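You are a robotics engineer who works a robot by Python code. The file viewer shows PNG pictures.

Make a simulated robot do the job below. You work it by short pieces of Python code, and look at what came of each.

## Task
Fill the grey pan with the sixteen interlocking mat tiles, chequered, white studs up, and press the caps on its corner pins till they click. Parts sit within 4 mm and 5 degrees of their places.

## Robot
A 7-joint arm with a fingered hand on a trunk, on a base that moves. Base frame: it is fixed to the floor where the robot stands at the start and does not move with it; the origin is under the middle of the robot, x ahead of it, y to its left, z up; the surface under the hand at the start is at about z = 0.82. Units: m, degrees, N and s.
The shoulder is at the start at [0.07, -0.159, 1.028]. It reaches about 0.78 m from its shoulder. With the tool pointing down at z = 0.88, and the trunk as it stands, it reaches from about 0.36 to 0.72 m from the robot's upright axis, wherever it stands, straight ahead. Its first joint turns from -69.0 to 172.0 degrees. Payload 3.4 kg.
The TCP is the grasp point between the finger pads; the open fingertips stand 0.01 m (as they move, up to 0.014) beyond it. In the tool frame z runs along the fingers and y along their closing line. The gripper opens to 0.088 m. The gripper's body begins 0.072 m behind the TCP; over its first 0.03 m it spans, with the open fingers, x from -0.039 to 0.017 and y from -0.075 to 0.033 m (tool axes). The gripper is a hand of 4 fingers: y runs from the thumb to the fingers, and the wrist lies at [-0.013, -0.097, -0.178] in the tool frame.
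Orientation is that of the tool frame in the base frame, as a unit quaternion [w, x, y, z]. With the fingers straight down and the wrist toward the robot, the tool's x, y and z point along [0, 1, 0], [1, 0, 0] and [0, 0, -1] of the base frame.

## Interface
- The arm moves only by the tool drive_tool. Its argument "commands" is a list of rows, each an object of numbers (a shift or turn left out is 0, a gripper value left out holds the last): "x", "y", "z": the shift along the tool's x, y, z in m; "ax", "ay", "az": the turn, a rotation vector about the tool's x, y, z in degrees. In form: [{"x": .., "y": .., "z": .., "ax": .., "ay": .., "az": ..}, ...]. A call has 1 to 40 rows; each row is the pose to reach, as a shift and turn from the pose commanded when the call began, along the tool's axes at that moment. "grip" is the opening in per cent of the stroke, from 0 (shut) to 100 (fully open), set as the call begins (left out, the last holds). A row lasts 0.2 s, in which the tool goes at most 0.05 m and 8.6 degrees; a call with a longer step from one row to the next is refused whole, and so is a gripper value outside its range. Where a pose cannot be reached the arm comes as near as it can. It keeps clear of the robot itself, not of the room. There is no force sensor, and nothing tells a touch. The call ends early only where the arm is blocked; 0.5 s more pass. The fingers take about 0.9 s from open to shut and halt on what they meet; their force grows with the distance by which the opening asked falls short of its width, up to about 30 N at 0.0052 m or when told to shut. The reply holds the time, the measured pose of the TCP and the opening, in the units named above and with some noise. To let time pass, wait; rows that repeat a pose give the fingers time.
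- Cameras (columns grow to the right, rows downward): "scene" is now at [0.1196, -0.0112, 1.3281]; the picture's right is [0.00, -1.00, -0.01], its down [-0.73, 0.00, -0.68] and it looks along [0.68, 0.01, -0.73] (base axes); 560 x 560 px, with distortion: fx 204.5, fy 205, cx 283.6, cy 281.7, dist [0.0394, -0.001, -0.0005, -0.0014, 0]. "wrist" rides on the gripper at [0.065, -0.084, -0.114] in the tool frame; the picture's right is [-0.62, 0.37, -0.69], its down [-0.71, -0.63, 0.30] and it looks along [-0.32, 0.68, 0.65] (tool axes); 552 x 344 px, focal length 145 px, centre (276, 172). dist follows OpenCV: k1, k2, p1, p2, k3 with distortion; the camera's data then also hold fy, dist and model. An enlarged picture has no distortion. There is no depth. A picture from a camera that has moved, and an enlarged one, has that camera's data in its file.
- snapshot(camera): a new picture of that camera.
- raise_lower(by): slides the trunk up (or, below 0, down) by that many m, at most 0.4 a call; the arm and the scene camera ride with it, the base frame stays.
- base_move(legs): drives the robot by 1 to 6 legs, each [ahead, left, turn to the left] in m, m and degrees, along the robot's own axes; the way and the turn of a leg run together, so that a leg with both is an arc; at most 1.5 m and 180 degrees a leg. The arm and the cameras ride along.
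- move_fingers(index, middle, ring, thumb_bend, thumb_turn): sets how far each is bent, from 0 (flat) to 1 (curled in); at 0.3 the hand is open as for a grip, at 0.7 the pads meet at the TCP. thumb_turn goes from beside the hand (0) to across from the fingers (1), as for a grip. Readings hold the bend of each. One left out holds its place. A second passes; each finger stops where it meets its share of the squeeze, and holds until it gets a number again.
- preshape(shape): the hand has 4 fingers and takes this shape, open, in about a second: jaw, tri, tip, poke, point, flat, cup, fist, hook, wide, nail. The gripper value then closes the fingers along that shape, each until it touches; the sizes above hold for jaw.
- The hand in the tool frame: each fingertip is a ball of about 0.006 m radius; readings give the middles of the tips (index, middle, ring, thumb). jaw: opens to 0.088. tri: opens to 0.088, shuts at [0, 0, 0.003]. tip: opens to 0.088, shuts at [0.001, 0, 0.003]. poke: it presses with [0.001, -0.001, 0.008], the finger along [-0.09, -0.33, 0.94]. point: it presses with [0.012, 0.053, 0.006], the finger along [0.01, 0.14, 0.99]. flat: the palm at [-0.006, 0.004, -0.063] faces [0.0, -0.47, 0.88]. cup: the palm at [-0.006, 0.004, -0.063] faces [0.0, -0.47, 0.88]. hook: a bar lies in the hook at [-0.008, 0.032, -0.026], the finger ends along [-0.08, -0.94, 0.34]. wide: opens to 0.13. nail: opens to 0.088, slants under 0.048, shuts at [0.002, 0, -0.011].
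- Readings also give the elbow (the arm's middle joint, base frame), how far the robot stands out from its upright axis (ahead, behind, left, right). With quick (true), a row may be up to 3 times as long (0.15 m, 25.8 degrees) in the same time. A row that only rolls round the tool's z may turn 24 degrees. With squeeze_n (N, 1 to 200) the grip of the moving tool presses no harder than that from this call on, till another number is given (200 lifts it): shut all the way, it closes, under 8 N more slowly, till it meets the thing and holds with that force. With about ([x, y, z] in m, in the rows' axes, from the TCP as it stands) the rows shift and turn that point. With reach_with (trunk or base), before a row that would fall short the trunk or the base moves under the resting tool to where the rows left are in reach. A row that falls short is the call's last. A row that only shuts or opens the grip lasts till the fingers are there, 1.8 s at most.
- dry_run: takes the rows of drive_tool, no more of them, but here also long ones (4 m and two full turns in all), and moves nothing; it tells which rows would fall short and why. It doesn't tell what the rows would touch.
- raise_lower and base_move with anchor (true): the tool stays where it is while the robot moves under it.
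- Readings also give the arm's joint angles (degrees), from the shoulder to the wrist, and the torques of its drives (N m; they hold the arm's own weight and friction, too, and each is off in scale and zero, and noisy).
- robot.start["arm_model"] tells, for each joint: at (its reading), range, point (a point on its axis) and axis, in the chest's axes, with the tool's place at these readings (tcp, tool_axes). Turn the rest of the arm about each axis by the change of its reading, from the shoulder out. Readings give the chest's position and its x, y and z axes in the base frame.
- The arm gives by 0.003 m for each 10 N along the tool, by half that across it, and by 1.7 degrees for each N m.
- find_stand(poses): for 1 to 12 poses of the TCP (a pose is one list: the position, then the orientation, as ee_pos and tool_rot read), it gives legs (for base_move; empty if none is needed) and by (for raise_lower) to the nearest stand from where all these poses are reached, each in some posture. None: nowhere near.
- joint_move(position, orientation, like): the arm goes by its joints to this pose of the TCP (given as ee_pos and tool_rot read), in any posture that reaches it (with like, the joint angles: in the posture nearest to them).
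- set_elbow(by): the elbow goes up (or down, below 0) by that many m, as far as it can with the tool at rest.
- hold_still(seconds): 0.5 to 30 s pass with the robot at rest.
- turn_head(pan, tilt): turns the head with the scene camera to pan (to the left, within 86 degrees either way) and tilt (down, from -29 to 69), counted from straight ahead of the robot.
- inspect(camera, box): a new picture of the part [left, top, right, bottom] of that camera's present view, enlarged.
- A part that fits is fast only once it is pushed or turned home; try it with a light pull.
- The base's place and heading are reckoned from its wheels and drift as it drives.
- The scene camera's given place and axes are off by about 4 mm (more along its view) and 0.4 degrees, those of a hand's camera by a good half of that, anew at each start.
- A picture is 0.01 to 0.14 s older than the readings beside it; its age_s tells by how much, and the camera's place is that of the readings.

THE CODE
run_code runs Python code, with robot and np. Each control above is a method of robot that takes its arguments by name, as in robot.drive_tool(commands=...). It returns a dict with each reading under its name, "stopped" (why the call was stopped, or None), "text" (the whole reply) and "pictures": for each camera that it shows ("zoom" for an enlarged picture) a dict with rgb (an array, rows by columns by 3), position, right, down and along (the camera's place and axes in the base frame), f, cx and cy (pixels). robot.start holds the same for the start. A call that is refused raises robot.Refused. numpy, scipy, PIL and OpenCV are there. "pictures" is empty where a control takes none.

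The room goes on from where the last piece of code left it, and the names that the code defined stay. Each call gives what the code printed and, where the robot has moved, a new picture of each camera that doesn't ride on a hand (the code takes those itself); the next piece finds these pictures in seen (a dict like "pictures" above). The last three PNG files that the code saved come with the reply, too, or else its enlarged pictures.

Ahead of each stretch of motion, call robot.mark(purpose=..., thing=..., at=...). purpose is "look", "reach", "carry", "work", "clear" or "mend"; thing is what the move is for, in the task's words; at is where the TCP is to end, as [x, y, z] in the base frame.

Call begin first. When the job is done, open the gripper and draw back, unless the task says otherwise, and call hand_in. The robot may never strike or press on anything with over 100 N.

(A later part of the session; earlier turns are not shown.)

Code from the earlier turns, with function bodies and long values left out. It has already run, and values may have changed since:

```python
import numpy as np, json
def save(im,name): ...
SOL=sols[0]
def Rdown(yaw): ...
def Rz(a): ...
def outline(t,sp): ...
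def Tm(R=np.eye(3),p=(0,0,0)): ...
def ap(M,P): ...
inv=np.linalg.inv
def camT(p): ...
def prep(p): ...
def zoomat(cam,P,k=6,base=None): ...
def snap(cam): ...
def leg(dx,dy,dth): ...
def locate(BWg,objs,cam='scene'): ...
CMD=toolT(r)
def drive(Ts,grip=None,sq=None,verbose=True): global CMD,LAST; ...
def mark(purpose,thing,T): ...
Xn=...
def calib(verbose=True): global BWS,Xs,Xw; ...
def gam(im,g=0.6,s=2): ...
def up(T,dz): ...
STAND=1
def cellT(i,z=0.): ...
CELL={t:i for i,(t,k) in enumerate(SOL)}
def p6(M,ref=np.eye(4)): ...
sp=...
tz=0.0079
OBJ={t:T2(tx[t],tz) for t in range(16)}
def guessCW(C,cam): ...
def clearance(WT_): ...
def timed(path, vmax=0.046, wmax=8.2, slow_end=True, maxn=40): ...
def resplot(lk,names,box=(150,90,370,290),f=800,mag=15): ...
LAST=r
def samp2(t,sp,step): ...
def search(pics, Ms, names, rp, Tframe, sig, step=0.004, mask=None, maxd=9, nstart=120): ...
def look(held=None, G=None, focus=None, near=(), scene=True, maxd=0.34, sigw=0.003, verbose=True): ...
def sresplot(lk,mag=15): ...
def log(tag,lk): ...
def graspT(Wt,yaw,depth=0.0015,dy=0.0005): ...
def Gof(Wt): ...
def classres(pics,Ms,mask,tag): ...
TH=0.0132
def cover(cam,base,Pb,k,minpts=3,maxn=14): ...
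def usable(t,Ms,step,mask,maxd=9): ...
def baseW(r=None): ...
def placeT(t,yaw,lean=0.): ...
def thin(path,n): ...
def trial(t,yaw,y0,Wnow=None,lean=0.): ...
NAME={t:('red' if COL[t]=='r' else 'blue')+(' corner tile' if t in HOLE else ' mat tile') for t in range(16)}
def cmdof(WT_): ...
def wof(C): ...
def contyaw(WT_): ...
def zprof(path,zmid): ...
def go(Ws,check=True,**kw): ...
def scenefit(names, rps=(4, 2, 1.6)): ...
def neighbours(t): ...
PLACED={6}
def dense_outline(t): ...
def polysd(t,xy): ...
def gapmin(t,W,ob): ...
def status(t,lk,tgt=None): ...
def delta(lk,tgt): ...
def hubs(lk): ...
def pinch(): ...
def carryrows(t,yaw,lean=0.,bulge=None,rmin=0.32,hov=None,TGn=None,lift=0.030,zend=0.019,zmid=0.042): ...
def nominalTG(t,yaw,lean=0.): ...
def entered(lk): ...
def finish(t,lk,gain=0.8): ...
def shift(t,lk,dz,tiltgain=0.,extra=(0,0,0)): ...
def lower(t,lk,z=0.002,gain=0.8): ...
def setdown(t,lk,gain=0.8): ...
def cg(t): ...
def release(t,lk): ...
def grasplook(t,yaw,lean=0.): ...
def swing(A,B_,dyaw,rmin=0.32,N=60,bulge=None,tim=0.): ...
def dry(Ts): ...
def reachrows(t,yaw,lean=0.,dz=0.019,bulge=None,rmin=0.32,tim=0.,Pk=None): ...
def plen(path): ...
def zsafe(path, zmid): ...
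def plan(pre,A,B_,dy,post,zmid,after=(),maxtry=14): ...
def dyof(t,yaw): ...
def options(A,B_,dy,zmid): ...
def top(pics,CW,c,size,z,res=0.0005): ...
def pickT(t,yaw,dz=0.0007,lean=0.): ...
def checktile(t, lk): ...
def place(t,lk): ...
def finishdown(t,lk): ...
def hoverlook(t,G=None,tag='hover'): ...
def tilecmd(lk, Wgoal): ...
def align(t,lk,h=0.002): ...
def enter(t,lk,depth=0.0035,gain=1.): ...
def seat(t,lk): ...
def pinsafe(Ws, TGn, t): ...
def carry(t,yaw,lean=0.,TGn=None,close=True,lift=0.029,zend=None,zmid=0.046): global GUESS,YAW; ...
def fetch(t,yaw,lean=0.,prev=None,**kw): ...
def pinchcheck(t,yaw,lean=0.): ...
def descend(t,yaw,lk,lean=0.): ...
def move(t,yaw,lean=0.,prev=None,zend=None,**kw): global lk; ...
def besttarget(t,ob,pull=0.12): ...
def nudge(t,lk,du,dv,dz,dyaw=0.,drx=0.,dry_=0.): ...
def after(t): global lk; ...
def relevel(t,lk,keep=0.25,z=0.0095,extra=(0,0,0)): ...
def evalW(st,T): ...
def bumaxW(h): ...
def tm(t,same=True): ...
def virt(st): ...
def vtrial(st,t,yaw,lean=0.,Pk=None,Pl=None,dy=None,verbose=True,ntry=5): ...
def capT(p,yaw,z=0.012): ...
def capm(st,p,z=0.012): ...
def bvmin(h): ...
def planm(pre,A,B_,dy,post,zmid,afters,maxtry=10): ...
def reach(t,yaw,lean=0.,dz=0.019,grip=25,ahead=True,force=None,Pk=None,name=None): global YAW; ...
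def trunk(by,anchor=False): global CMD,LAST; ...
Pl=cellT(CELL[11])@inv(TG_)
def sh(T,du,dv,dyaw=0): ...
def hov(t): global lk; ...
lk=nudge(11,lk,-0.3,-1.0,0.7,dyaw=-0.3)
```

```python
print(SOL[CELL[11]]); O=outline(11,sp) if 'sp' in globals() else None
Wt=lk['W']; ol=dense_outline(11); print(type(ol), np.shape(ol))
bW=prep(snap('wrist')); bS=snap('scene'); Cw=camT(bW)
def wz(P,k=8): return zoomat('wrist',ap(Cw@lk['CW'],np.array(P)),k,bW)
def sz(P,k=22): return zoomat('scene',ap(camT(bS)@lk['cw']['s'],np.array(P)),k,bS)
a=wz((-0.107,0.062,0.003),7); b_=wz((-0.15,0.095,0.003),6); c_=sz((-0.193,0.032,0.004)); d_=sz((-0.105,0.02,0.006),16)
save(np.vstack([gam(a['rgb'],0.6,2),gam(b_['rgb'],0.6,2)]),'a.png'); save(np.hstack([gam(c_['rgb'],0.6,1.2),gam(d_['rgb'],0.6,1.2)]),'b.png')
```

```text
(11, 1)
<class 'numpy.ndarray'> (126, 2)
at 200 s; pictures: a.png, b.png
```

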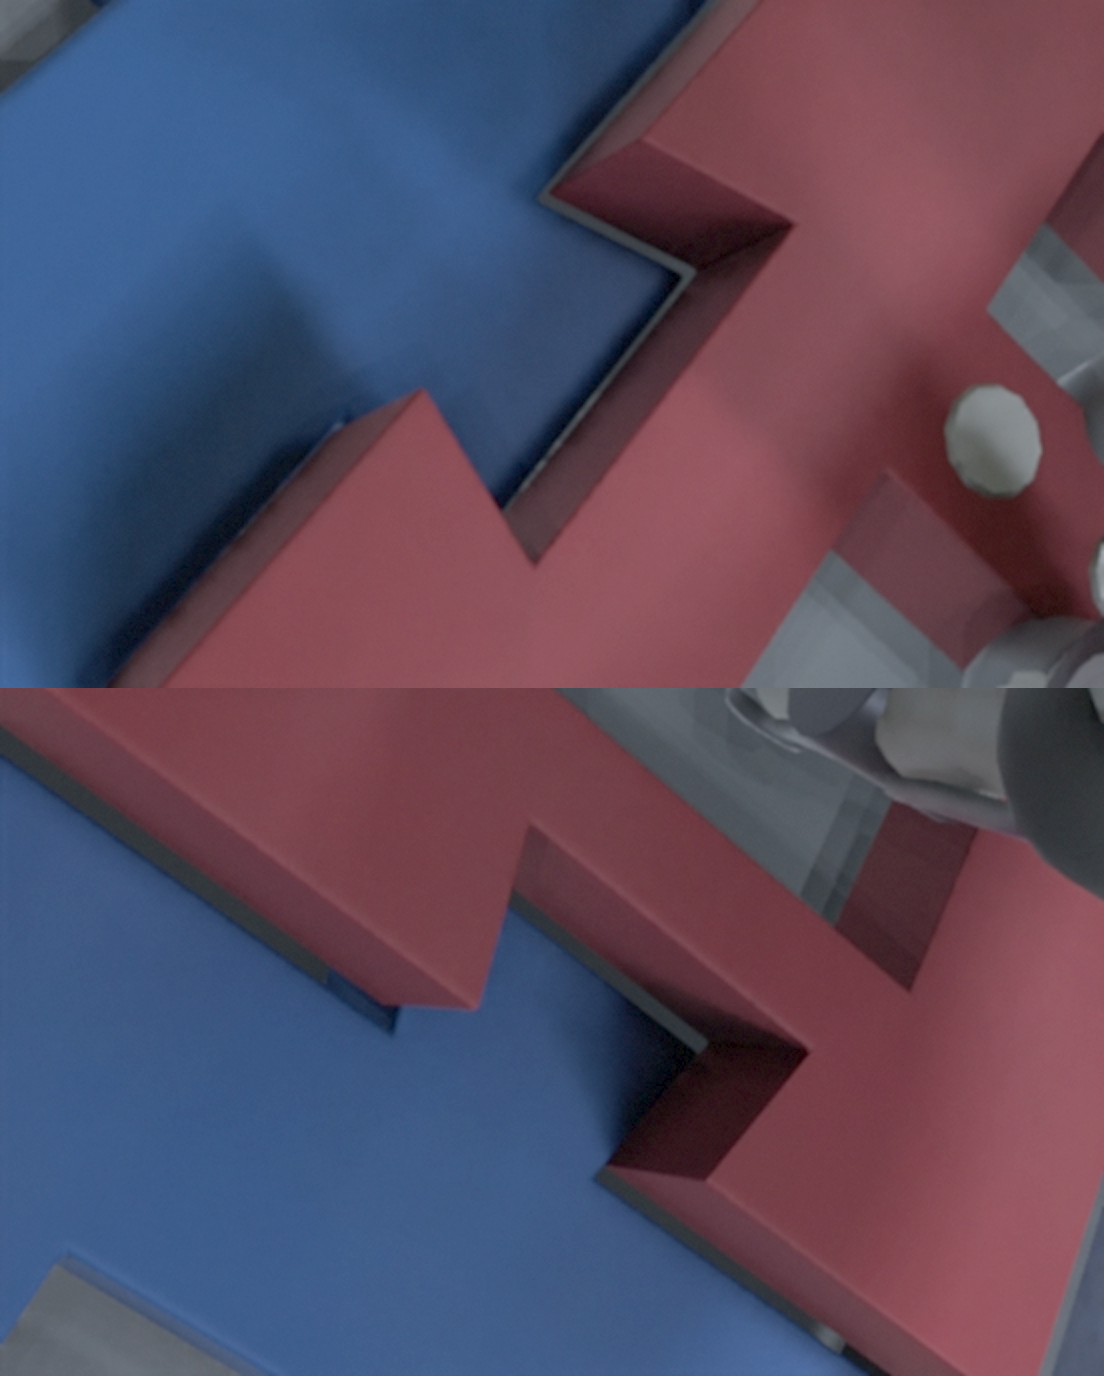

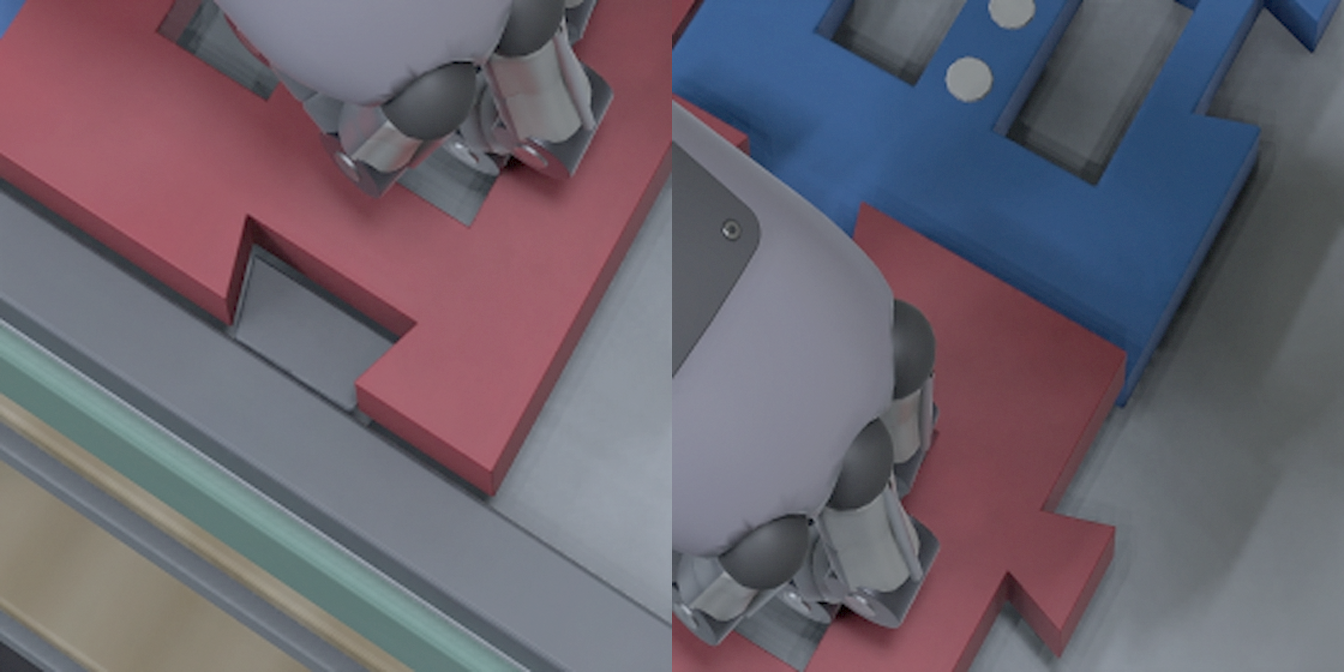

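```python
mark('carry',NAME[11],cmdof(Pl))
lk=nudge(11,lk,0.3,0.7,-5.0); print(entered(lk),np.round(delta(lk,besttarget(11,lk['ob'])),2))
save(sresplot(lk),'b.png')
```

```text
t 200.8 stop None err [ 2.2  1.4 -1. ] [-0.1   0.25  0.05] w 0.0086 q [98, -11, 40, 81, 126, 76, 13] chest z 1.2195
[0.0013, -0.0094, 1.0]
{'w': (1853, 0.27, 0.9), 'wh': (364, 0.2, 0.96), 's': (1494, 0.17, 0.95), 'sh': (617, 0.1, 0.98)} kin [ 0.27  1.    1.07 -0.03  0.01 -0.04]
   seen-cmd [ 1.73  2.12 -0.25 -0.13 -0.31 -0.09]
tile [ 1.47 -1.5   9.93  3.41  5.65  0.15] in hand [ 0.97 -0.66 -0.58  2.12 -5.27 -2.12] gaps {'pan': np.float64(-0.09), 6: np.float64(-0.2), 14: np.float64(1.68), 12: np.float64(0.41)}
   nb 6 [0.58 0.47 0.08] was [0.55 0.33 0.01]
   nb 14 [-0.05  0.22  0.08] was [0.29 0.29 0.04]
   nb 12 [ 0.17 -0.37  0.32] was [ 0.03 -0.35  0.29]
False [-0.14 -0.62  0.28]
at 201 s; pictures: scene, b.png
```

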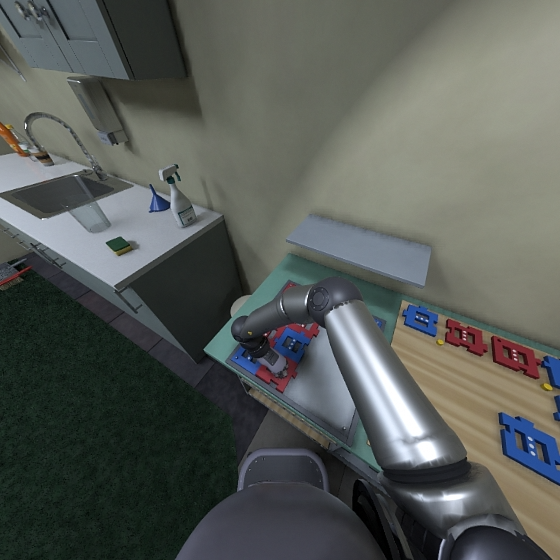

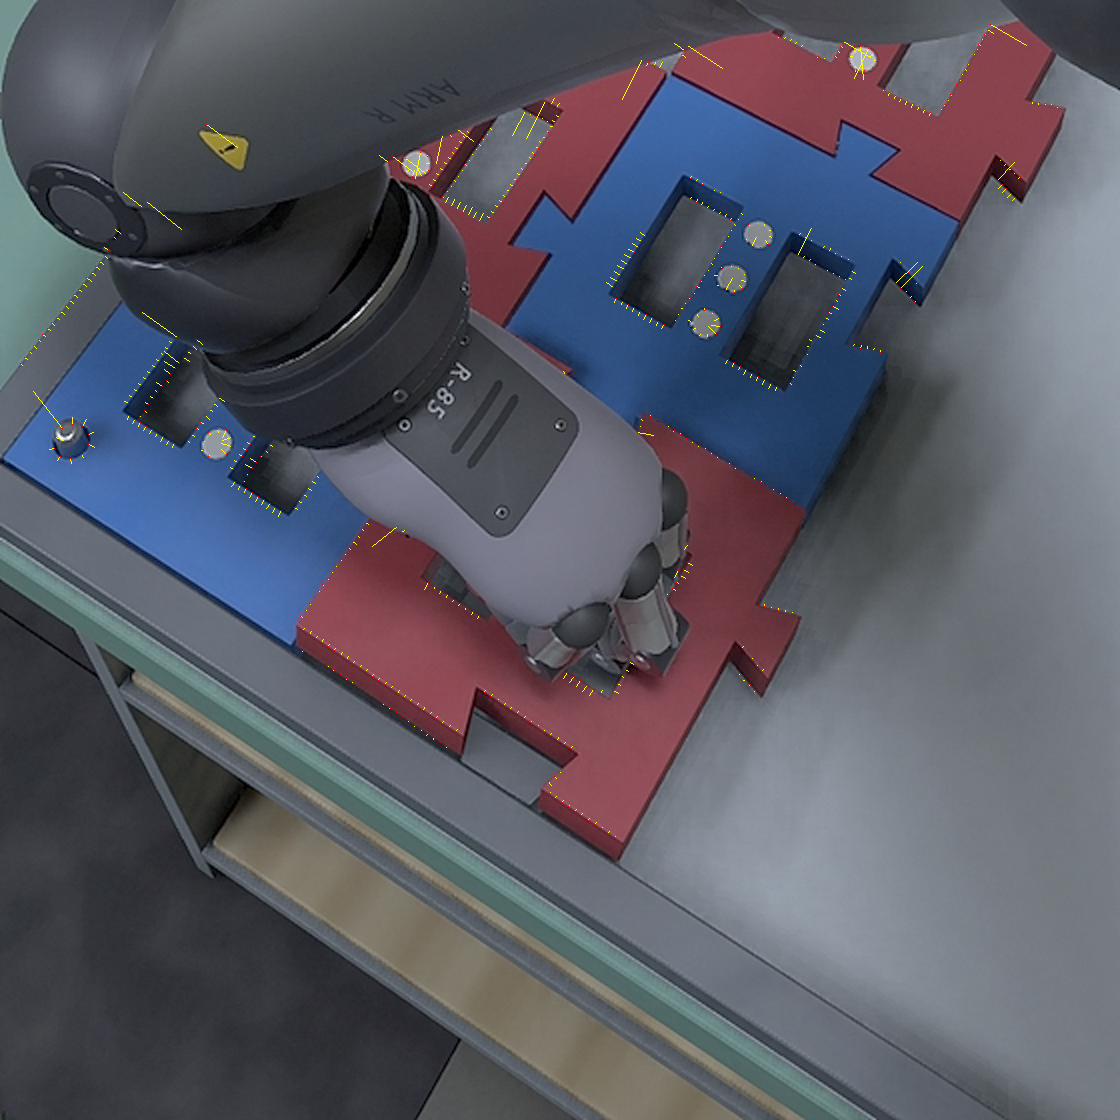

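```python
mark('mend',NAME[11],cmdof(Pl))
lk=nudge(11,lk,0.0,1.5,0.6,drx=-1.0,dry_=-2.0); print(entered(lk),np.round(delta(lk,besttarget(11,lk['ob'])),2))
save(sresplot(lk),'b.png')
```

```text
t 201.4 stop None err [ 1.3  1.  -1.4] [ 0.13 -0.24  0.08] w 0.0087 q [98, -12, 39, 80, 125, 77, 14] chest z 1.2192
[0.0011, -0.0098, 1.0]
{'w': (2113, 0.34, 0.9), 'wh': (308, 0.21, 0.96), 's': (1421, 0.14, 0.95), 'sh': (664, 0.08, 0.99)} kin [ 0.38 -0.56  0.72 -0.09  0.08 -0.04]
   seen-cmd [ 1.54  1.41 -0.95  0.12  0.12 -0.09]
tile [ 1.43 -1.53  9.75  3.39  5.74  0.12] in hand [ 1.15  0.15 -0.51  2.82 -6.94 -2.05] gaps {'pan': np.float64(-0.08), 6: np.float64(0.17), 14: np.float64(1.88), 12: np.float64(0.46)}
   nb 6 [0.23 0.4  0.02] was [0.55 0.33 0.01]
   nb 14 [ 0.02  0.26 -0.05] was [0.29 0.29 0.04]
   nb 12 [ 0.18 -0.4   0.31] was [ 0.03 -0.35  0.29]
False [ 0.04 -0.48  0.37]
at 201 s; pictures: scene, b.png
```

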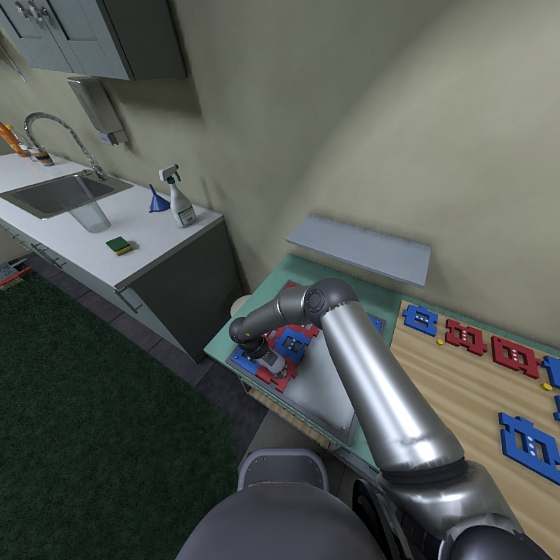

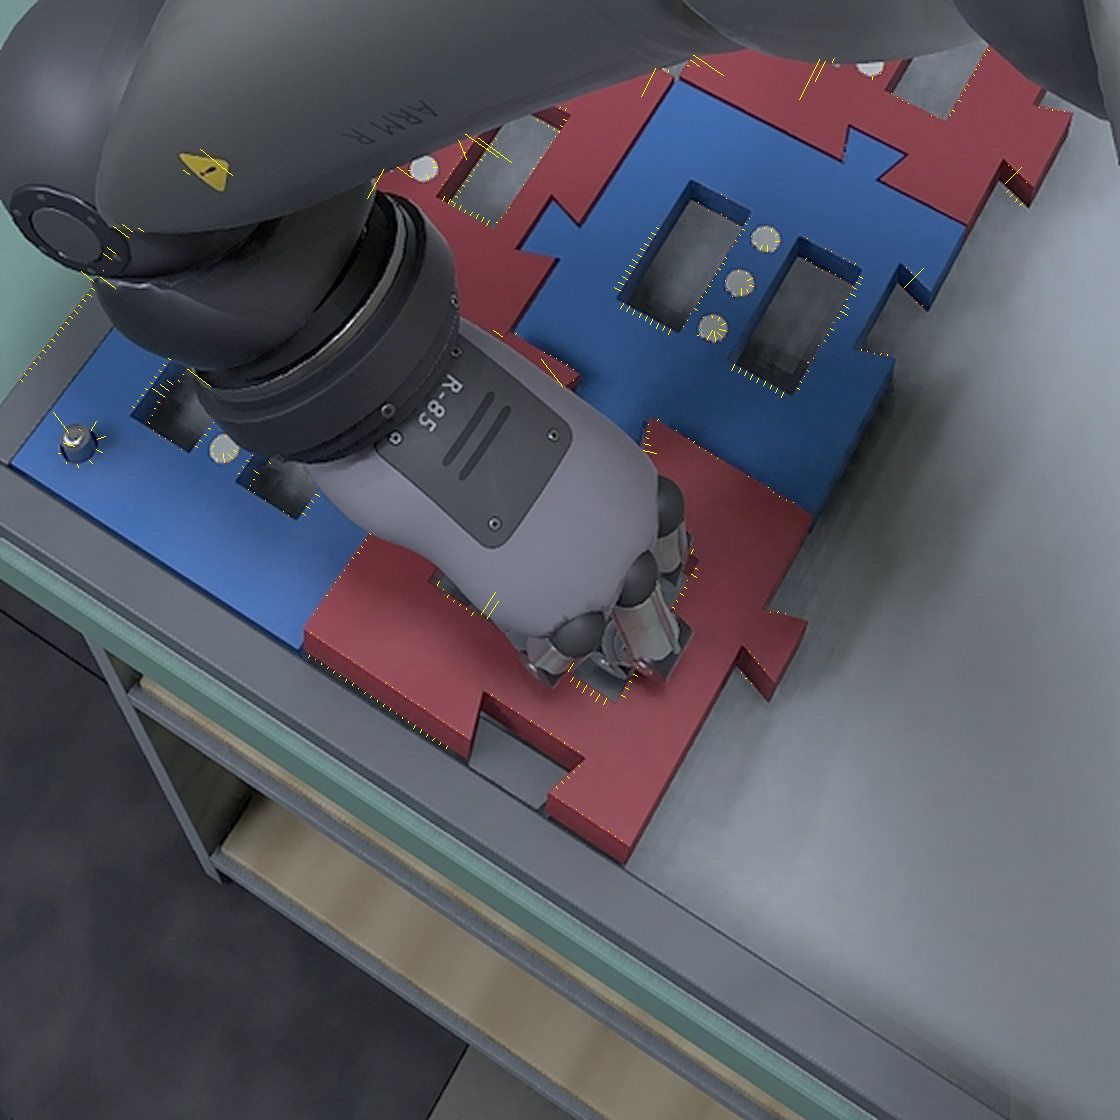

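```python
lk=nudge(11,lk,-0.2,2.0,0.3); print(entered(lk),np.round(delta(lk,besttarget(11,lk['ob'])),2))
save(sresplot(lk),'b.png')
```

```text
t 202.2 stop None err [ 0.7  0.5 -2.1] [-0.1  -0.22 -0.05] w 0.0094 q [98, -13, 39, 79, 126, 77, 14] chest z 1.2191
[0.0014, -0.0098, 1.0]
{'w': (2132, 0.34, 0.88), 'wh': (311, 0.16, 0.96), 's': (1448, 0.14, 0.94), 'sh': (617, 0.07, 0.99)} kin [ 0.07 -0.01  0.24 -0.08  0.08  0.04]
   seen-cmd [ 1.49  1.13 -1.73 -0.11  0.1  -0.03]
tile [ 0.56 -0.24  8.92  0.8   4.06 -0.21] in hand [ 0.54  0.61 -0.19  0.48 -5.24 -1.72] gaps {'pan': np.float64(0.18), 6: np.float64(0.22), 14: np.float64(1.59), 12: np.float64(0.43)}
   nb 6 [ 0.26  0.27 -0.14] was [0.55 0.33 0.01]
   nb 14 [ 0.05  0.31 -0.08] was [0.29 0.29 0.04]
   nb 12 [ 0.01 -0.17  0.14] was [ 0.03 -0.35  0.29]
False [-0.4   0.01 -0.11]
at 202 s; pictures: scene, b.png
```

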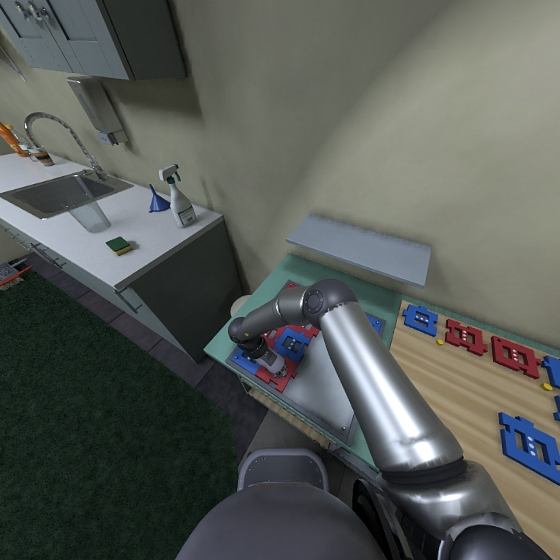

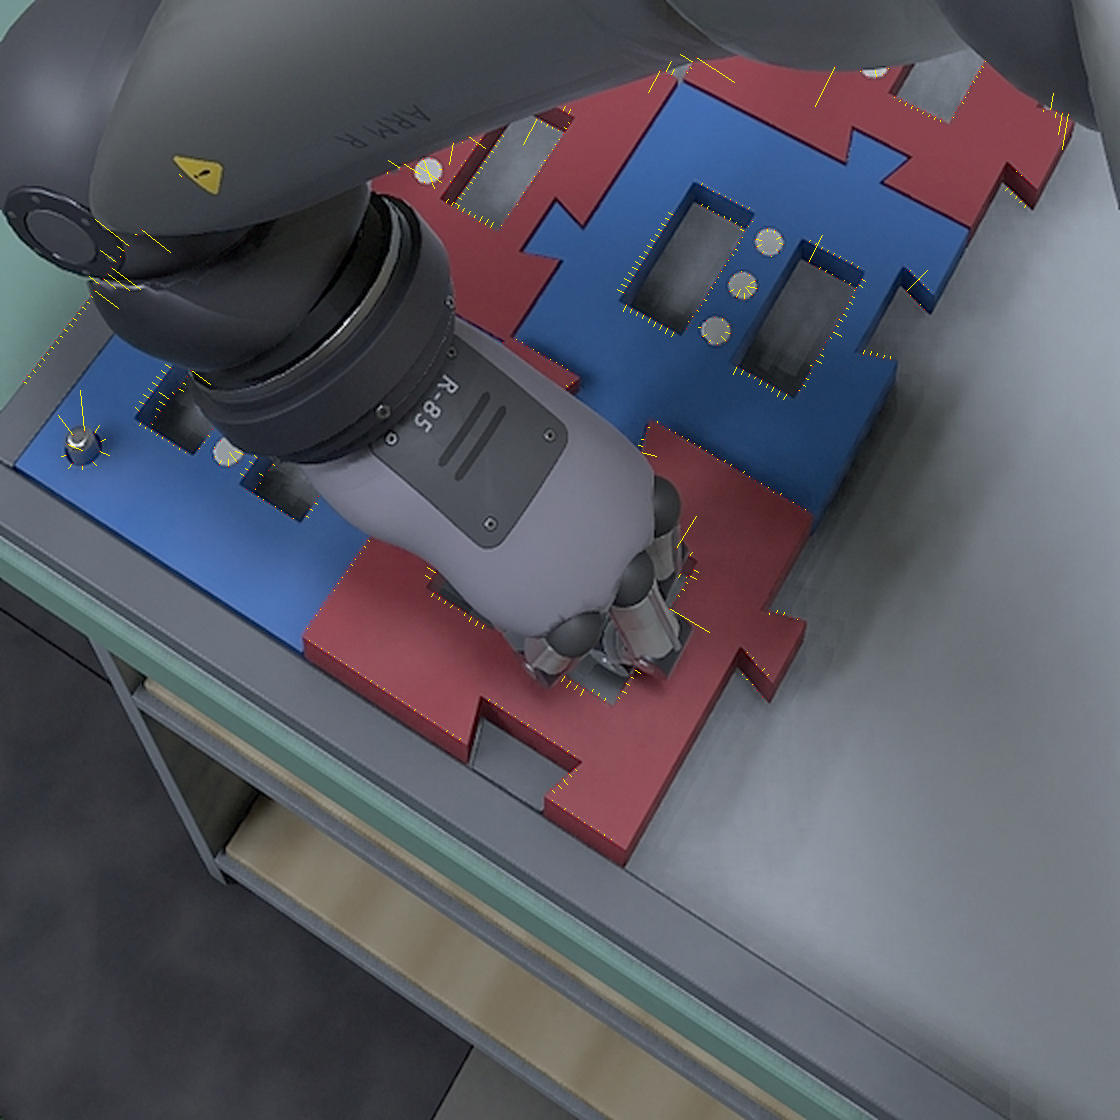

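```python
mark('carry',NAME[11],cmdof(Pl))
lk=nudge(11,lk,-0.4,-0.2,-3.5,drx=-0.4,dry_=-3.2); print(entered(lk),np.round(delta(lk,besttarget(11,lk['ob'])),2))
if entered(lk):
    lk,ok=finishdown(11,lk)
    if ok: after(11)
save(sresplot(lk),'b.png')
```

```text
t 202.9 stop None err [ 2.2  0.2 -2. ] [-0.03 -0.09 -0.14] w 0.0095 q [98, -14, 39, 80, 124, 78, 18] chest z 1.2187
[0.0012, -0.0096, 1.0]
{'w': (2338, 0.33, 0.9), 'wh': (273, 0.14, 0.97), 's': (1209, 0.15, 0.95), 'sh': (600, 0.05, 0.99)} kin [-0.21  1.1   0.73 -0.07  0.08  0.07]
   seen-cmd [ 1.51  1.36 -1.25 -0.09  0.16  0.06]
tile [ 0.   -0.09  5.95  0.28  1.23 -0.18] in hand [ 0.35  0.5  -0.24  0.33 -5.55 -1.65] gaps {'pan': np.float64(0.31), 6: np.float64(0.23), 14: np.float64(1.48), 12: np.float64(0.42)}
   nb 6 [ 0.29  0.26 -0.11] was [0.55 0.33 0.01]
   nb 14 [ 0.07  0.29 -0.05] was [0.29 0.29 0.04]
   nb 12 [ 0.11 -0.16  0.08] was [ 0.03 -0.35  0.29]
True [-0.36  0.06 -0.06]
t 203.8 stop None err [ 1.8 -1.3 -0.9] [-0.13 -0.01  0.06] w 0.0095 q [95, -13, 41, 79, 120, 80, 20] chest z 1.2174
[0.0012, -0.0098, 1.0]
{'w': (2567, 0.35, 0.9), 'wh': (273, 0.13, 0.97), 's': (1137, 0.16, 0.93), 'sh': (148, 0.17, 0.97)} kin [-0.4  -0.85  1.22 -0.07  0.07 -0.01]
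   seen-cmd [ 1.08  1.27 -0.72 -0.12  0.04 -0.11]
tile [-0.33 -0.27  0.57  0.61 -0.43 -0.08] in hand [ 0.35  0.68 -0.18  1.03 -5.23 -1.71] gaps {'pan': np.float64(0.46), 6: np.float64(0.22), 14: np.float64(1.5), 12: np.float64(0.49)}
   nb 6 [ 0.25  0.26 -0.11] was [0.55 0.33 0.01]
   nb 14 [ 0.02  0.31 -0.04] was [0.29 0.29 0.04]
   nb 12 [ 0.05 -0.15  0.09] was [ 0.03 -0.35  0.29]
t 205.1 stop None err [ 0.7  2.  -1.3] [-0.02 -0.02  0.06] w 0.0206 q [95, -13, 41, 79, 120, 80, 20] chest z 1.2168
{'w': (2470, 0.31, 0.9), 'wh': (195, 0.11, 1.0), 's': (1123, 0.16, 0.94), 'sh': (137, 0.28, 0.93)} kin [ 0.03 -0.4   0.62 -0.05  0.07 -0.03]
tile [-0.28 -0.34 -0.14  0.04 -0.41  0.04] in hand [ 0.4   2.35 -0.32  0.36 -5.26 -1.88] gaps {'pan': np.float64(0.36), 6: np.float64(0.12), 14: np.float64(1.62), 12: np.float64(0.52)}
   nb 6 [ 0.28  0.18 -0.1 ] was [ 0.25  0.26 -0.11]
   nb 14 [ 0.05  0.29 -0.05] was [ 0.02  0.31 -0.04]
   nb 12 [ 0.06 -0.19  0.15] was [ 0.05 -0.15  0.09]
at 205 s; pictures: scene, b.png
```

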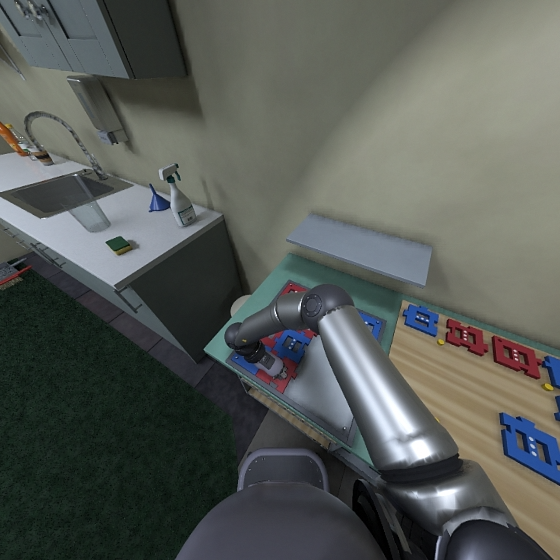

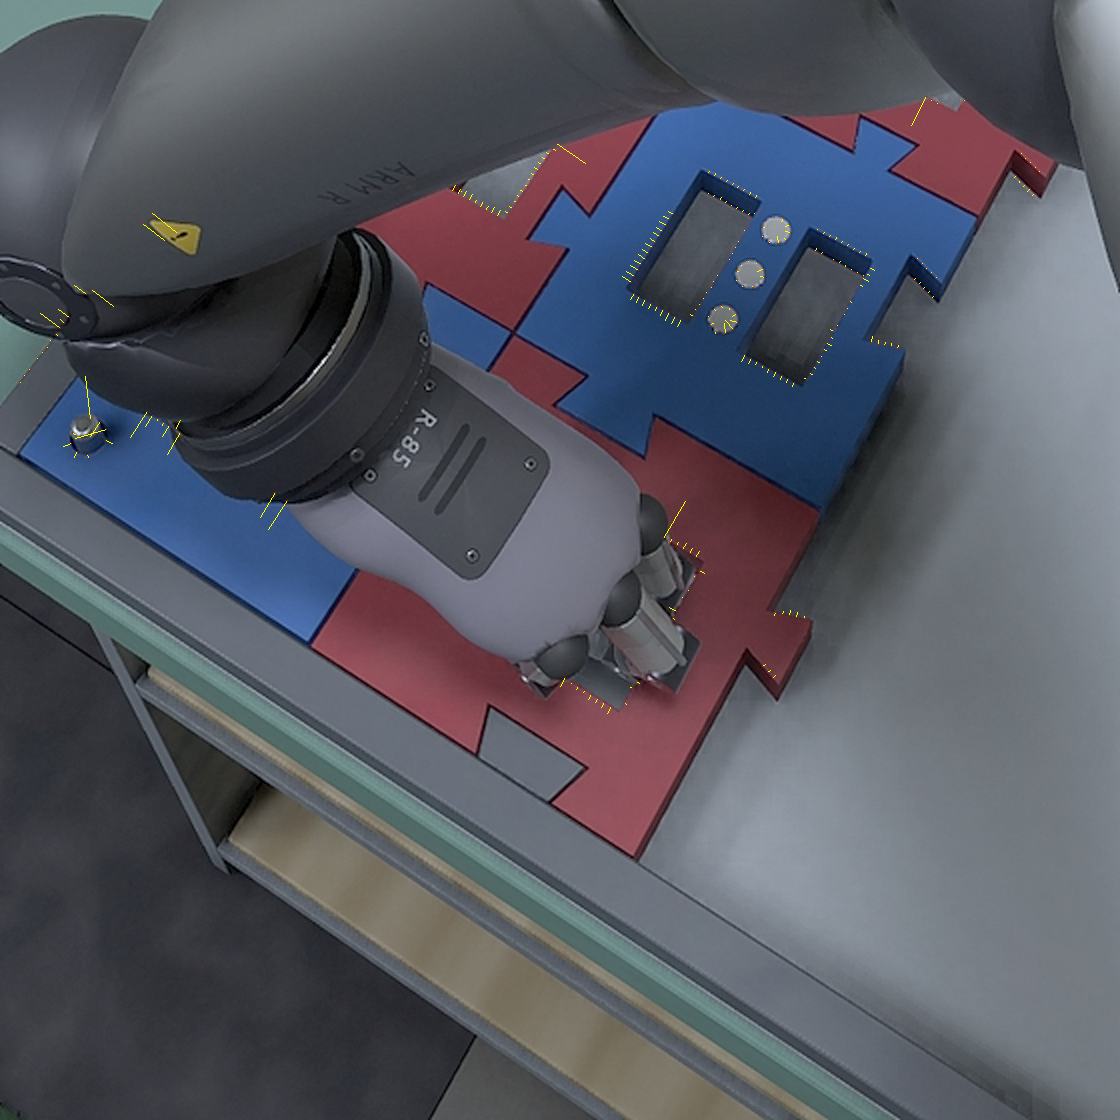

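```python
YAW=contyaw(wof(CMD)); print(YAW,LAST['trunk travel left (down, up)'],baseW())
Pk=pickT(0,0,0,0); print([np.round(clearance(up(Pk,z)),3) for z in (0,0.019,0.03,0.06)])
SA=(-0.47,-0.155,68,0.12)
print(evalW(baseW()+(0.19,),Pk),evalW(SA,placeT(0,0)),evalW(SA,Pk))
A=wof(CMD); A[2,3]=0.028
for c,b,tim,p in options(A,up(Pk,0.026),0-YAW,0.048):
    p=zsafe(p,0.048); Ws=[A]+timed(p)+[up(Pk,0.019),Pk]
    d=dry([cmdof(W) for W in Ws]); print(round(c,2),b,tim,len(Ws),np.round(np.min([clearance(T) for T in Ws],0),3),d[:110])
```

```text
-91.6978758369525 [-0.838, 0.002] (np.float64(-0.46563603362422945), np.float64(-0.1488474756275418), np.float64(30.439638568882977))
[array([0.058, 0.065, 0.456]), array([0.045, 0.065, 0.456]), array([0.036, 0.065, 0.456]), array([0.007, 0.065, 0.456])]
(np.float64(21.057923118534937), (np.float64(-10.0), array([ 92.,  36., -11.,  45.,  51., -14., -49.]))) (np.float64(26.089828192286745), (np.float64(-10.0), array([103.,  13., -13.,  54., -14., -79., 146.]))) (np.float64(41.01200801300509), (np.float64(10.0), array([ 13., 106.,  86.,  58.,  24., -15., -48.])))
0.87 0 0 17 [0.026 0.065 0.456] every row is in reach
0.88 -0.03 0 17 [0.033 0.065 0.456] every row is in reach
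0.88 0.03 0 17 [0.018 0.065 0.456] every row is in reach
0.88 0 -0.6 19 [0.024 0.065 0.456] every row is in reach
0.89 -0.03 0.6 18 [0.029 0.065 0.456] every row is in reach
0.89 0 0.6 18 [0.025 0.065 0.456] every row is in reach
0.89 0.03 -0.6 19 [0.018 0.065 0.456] every row is in reach
0.89 -0.06 0 18 [0.039 0.065 0.456] every row is in reach
0.89 -0.03 -0.6 19 [0.032 0.065 0.456] every row is in reach
0.9 -0.06 0.6 18 [0.039 0.065 0.456] every row is in reach
0.9 0.03 0.6 18 [0.019 0.065 0.456] every row is in reach
0.91 -0.06 -0.6 19 [0.038 0.065 0.456] every row is in reach
0.98 -0.1 0.6 19 [0.04  0.065 0.456] every row is in reach
0.98 -0.1 0 18 [0.04  0.065 0.456] every row is in reach
1.01 -0.1 -0.6 19 [0.04  0.065 0.456] every row is in reach
1.08 -0.14 0.6 19 [0.04  0.065 0.456] every row is in reach
1.09 -0.14 0 19 [0.04  0.065 0.456] every row is in reach
1.13 -0.14 -0.6 20 [0.04  0.065 0.456] every row is in reach
at 205 s; pictures: scene
```

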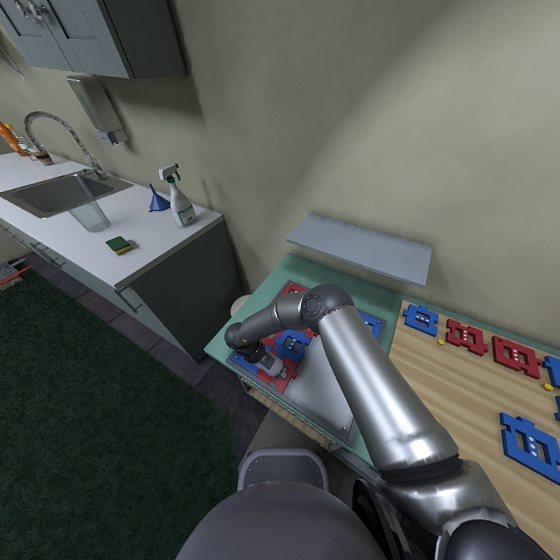

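```python
lk=fetch(0,0,0,prev=[11],grip=24,ahead=False,force=(-0.03,0)); TG_=pinchcheck(0,0,0)
save(resplot(lk,list(lk['Ms']),box=(100,60,380,344),f=480,mag=15),'a.png')
```

```text
t 209.2 stop None err [ 3.4  0.9 -1.7] [ 0.32 -0.18 -0.04] w 0.021 q [98, 31, -19, 52, 61, -14, -53] chest z 1.2196
11 (3, 1) [-0.24 -0.3   0.02] (175, 0.09, 1.0)
{'w': (1001, 0.32, 0.94)} kin [-1.07 -1.6  -0.2  -0.02 -0.06 -0.12]
   seen-cmd [ 1.58  1.72 -1.21  0.    0.3  -0.08]
hover error [ 1.78  0.22 -0.91  0.    0.3  -0.08]
tile 0 [-0.03  0.04 -0.06] (353, 0.23, 0.99) 309
t 210.1 stop None err [2.5 2.8 0.2] [-0.36 -0.29  0.2 ] w 0.021 q [95, 33, -14, 51, 62, -12, -57] chest z 1.2216
[0.001, -0.0103, 0.9999]
t 211.9 stop None err [ 1.4  1.9 -1.3] [-0.12 -0.22  0.04] w 0.01 q [96, 33, -13, 52, 62, -11, -58] chest z 1.2202
[[0.0075, 0.011, 0.0038], [-0.0093, 0.011, 0.0027], [-0.0216, -0.0046, -0.0527], [0.0004, -0.0116, 0.0023]] [0.0017, -0.0106, 0.9999]
{'w': (561, 0.38, 0.81), 'wh': (271, 0.11, 0.99)} kin [-1.66 -2.01  0.63 -0.22 -0.02  0.11]
in hand after pinch [-0.85  0.23  0.4   0.32 -0.01  0.77]
at 212 s; pictures: scene, a.png
```

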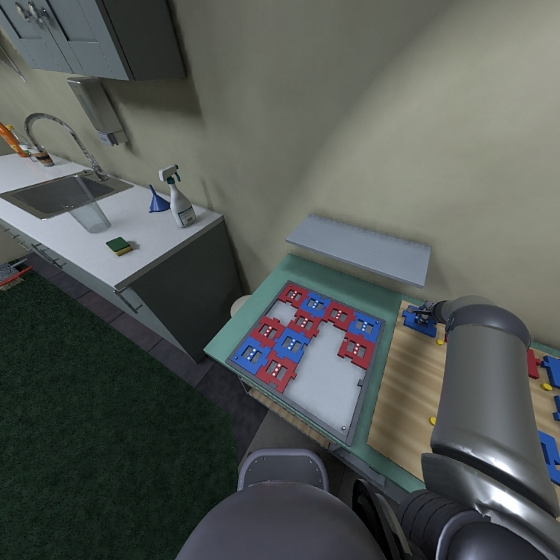

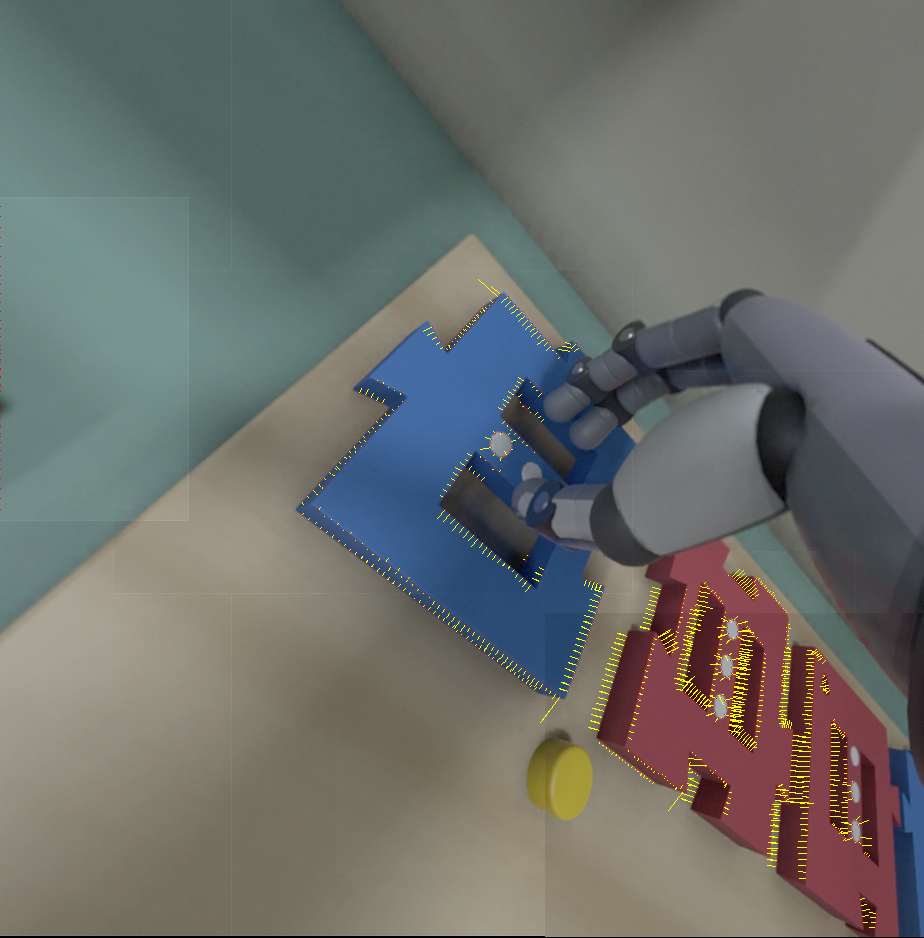

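```python
W0_=wof(CMD); A=W0_.copy(); A[2,3]=tz+0.029; pre=[up(W0_,0.4*(A[2,3]-W0_[2,3])),A]
def risepath(A,B_,dy,b,tim,s0):
    Bl=B_.copy(); Bl[2,3]=A[2,3]; p=swing(A,Bl,dy,bulge=b,tim=tim,N=40); s=np.clip((np.linspace(0,1,40)-s0)/(1-s0),0,1); s=s*s*(3-2*s)
    return [up(T,a*(B_[2,3]-A[2,3])) for T,a in zip(p,s)]
def standT(st): return Tm(Rz(st[2]),(st[0],st[1],0))
bw=baseW(); Mv=Tm(p=(0,0,-0.069))@standT(SA)@inv(standT(bw))
Pl=cellT(CELL[0])@inv(TG_); cand=[]
for ym in (-100,-115):
  Bm=Tm(Rdown(ym),(0.02,-0.215,0.115))
  for b in (-0.06,-0.03,0,0.03):
    for tim in (-0.6,0):
      for s0 in (0.25,0.45):
        p=risepath(A,Bm,ym,b,tim,s0); c=np.min([clearance(T) for T in p],0)
        if c[0]<0.022: continue
        Ws=pre+timed(p); d=dry([cmdof(W) for W in Ws])
        p2=swing(Mv@Bm,up(Pl,TH+0.014),-90-(ym+SA[2]-bw[2]),bulge=0,N=6)
        d2=dry([cmdof(W) for W in pre+thin(p,14)]+[cmdof(inv(Mv)@W) for W in p2+[Pl]])
        print(ym,b,tim,s0,len(Ws),np.round(c,3),d[:40],'|',d2[:80]); cand.append((ym,b,tim,s0,Ws,d.startswith('every') and d2.startswith('every')))
print(np.round(Mv@Bm,3),np.min([clearance(standT((SA[0],SA[1],h))@inv(standT(bw))@Bm) for h in np.arange(30,69,2)],0))
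```

```text
-100 -0.06 -0.6 0.25 16 [0.038 0.068 0.456] every row is in reach | every row is in reach
-100 -0.06 -0.6 0.45 16 [0.038 0.068 0.456] every row is in reach | every row is in reach
-100 -0.06 0 0.25 16 [0.038 0.068 0.442] every row is in reach | every row is in reach
-100 -0.06 0 0.45 16 [0.038 0.068 0.442] every row is in reach | every row is in reach
-100 -0.03 -0.6 0.25 16 [0.038 0.068 0.456] every row is in reach | every row is in reach
-100 -0.03 -0.6 0.45 16 [0.038 0.068 0.456] every row is in reach | every row is in reach
-100 -0.03 0 0.25 16 [0.038 0.068 0.456] every row is in reach | every row is in reach
-100 -0.03 0 0.45 16 [0.038 0.068 0.456] every row is in reach | every row is in reach
-100 0 -0.6 0.25 16 [0.027 0.068 0.456] every row is in reach | every row is in reach
-100 0 -0.6 0.45 16 [0.03  0.068 0.456] every row is in reach | every row is in reach
-100 0 0 0.45 16 [0.03  0.068 0.456] every row is in reach | every row is in reach
-115 -0.06 -0.6 0.25 18 [0.038 0.068 0.456] every row is in reach | every row is in reach
-115 -0.06 -0.6 0.45 18 [0.038 0.068 0.456] every row is in reach | every row is in reach
-115 -0.06 0 0.25 18 [0.038 0.068 0.435] every row is in reach | every row is in reach
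-115 -0.06 0 0.45 18 [0.038 0.068 0.435] every row is in reach | every row is in reach
-115 -0.03 -0.6 0.25 18 [0.031 0.068 0.456] every row is in reach | every row is in reach
-115 -0.03 -0.6 0.45 18 [0.034 0.068 0.456] every row is in reach | every row is in reach
-115 -0.03 0 0.25 18 [0.026 0.068 0.449] every row is in reach | every row is in reach
-115 -0.03 0 0.45 18 [0.033 0.068 0.449] every row is in reach | every row is in reach
[[ 0.976  0.217  0.    -0.045]
 [ 0.217 -0.976  0.     0.089]
 [ 0.     0.    -1.     0.046]
 [ 0.     0.     0.     1.   ]] [0.06226918 0.26026331 0.55646722]
at 212 s; pictures: scene
```

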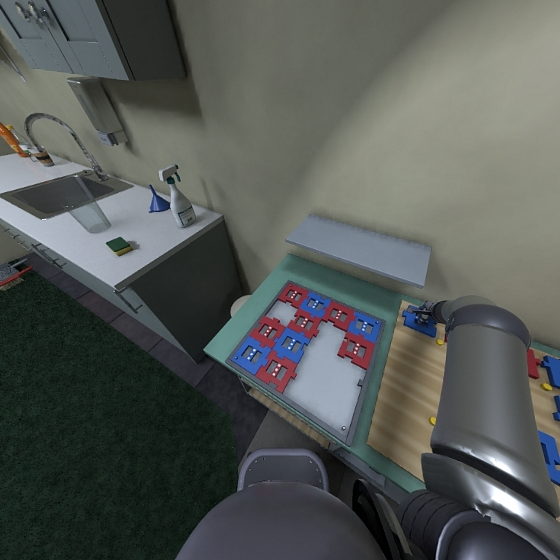

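```python
def odo(r): x,y,h=r['robot x, y, heading']; return Tm(Rz(h),(x,y,0))
def scenepose(span=True):
    b=snap('scene'); C=camT(b); cw=guessCW(C,'scene')
    objs={t:M for t,M in OBJ.items() if t=='pan' or t in PLACED}
    BW,CWs,hi,q=locate(C@cw,objs); return C@Xs@CWs,q
BWn,q=scenepose(); print('before',p6(inv(BWS[STAND])@BWn),q)
def basego(legs):
    global CMD,LAST,YAW
    o0=odo(LAST); h0=LAST['robot x, y, heading'][2]; r=robot.base_move(legs=legs); LAST=r; CMD=odo(r)@inv(o0)@CMD; YAW+=r['robot x, y, heading'][2]-h0
    print('t',r['t'],r['stopped'],r['robot x, y, heading'],np.round(baseW(),3),'err',np.round((np.array(r['ee_pos'])-CMD[:3,3])*1000,1),r['stands out']); return r
def legto(st,frm=None):
    D=inv(standT(frm or baseW()))@standT(st); return leg(D[0,3],D[1,3],st[2]-(frm or baseW())[2])
Ws=[c for c in cand if c[:4]==(-115,-0.03,-0.6,0.45)][0][4]; print(pinsafe(Ws[2:],TG_,0),legto(SA))
mark('carry',NAME[0],cmdof(Pl)); GUESS=inv(Xn@Xw)@TG_
r=drive([cmdof(W) for W in Ws]); YAW=-115; OBJ.pop(0,None); print(r['fingertips'])
```

```text
before [ 1.1   0.56 -1.57 -0.01 -0.06 -0.  ] ((1508, 0.19, 0.91), (5936, 0.16, 0.93))
0.012727162367965282 [-0.007501435874973097, -0.0007224639587622006, 37.56036143111702]
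t 216.9 stop None err [ 1.2  0.7 -0.6] [-0.25 -0.05 -0.08] w 0.0093 q [130, 27, 9, 102, 128, 72, -6] chest z 1.2197
[[0.008, 0.0104, 0.0029], [-0.0066, 0.0108, 0.0034], [-0.0219, -0.0041, -0.0554], [0.0004, -0.0116, 0.0023]]
at 217 s; pictures: scene, 2833_zoom.png, 2834_zoom.png, 2835_zoom.png
```

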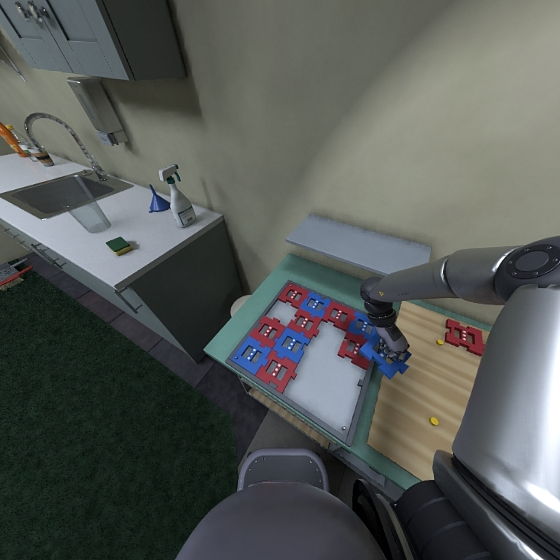

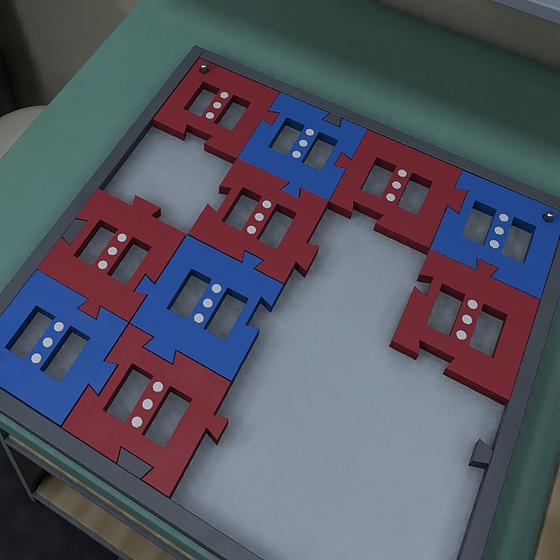

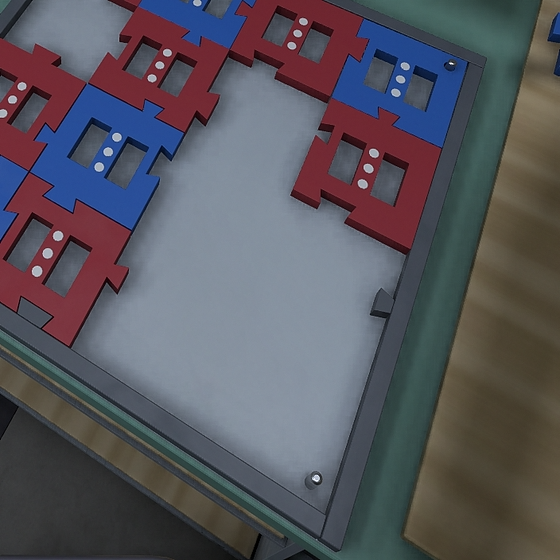

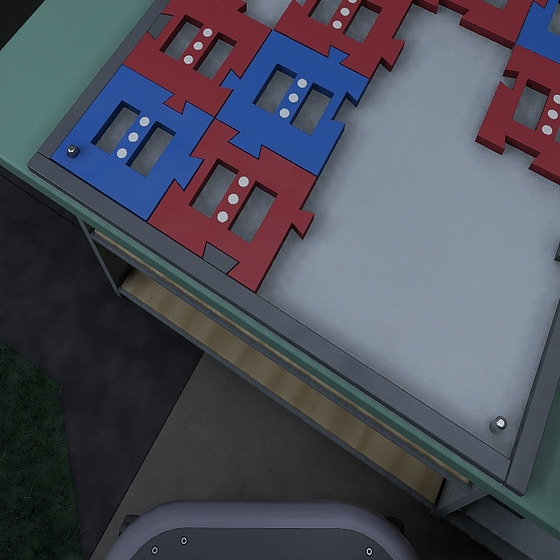

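```python
r=basego([legto(SA)])
mark('look','grey pan',CMD); r=robot.turn_head(pan=-45,tilt=48); LAST=r
BWn,q=scenepose(); print('after',p6(inv(BWS[STAND])@BWn),q)
```

```text
t 219.1 None [0.2775, 0.0189, 62.1] [-0.463 -0.155 68.14 ] err [-7.  -2.3 -0.2] [0.518, 0.25, 0.264, 0.346]
after [ 1.51 -2.31 -0.63 -0.12 -0.02 -0.32] ((944, 0.25, 0.81), (4227, 0.22, 0.86))
at 221 s; pictures: scene, 2843_zoom.png, 2844_zoom.png, 2845_zoom.png
```

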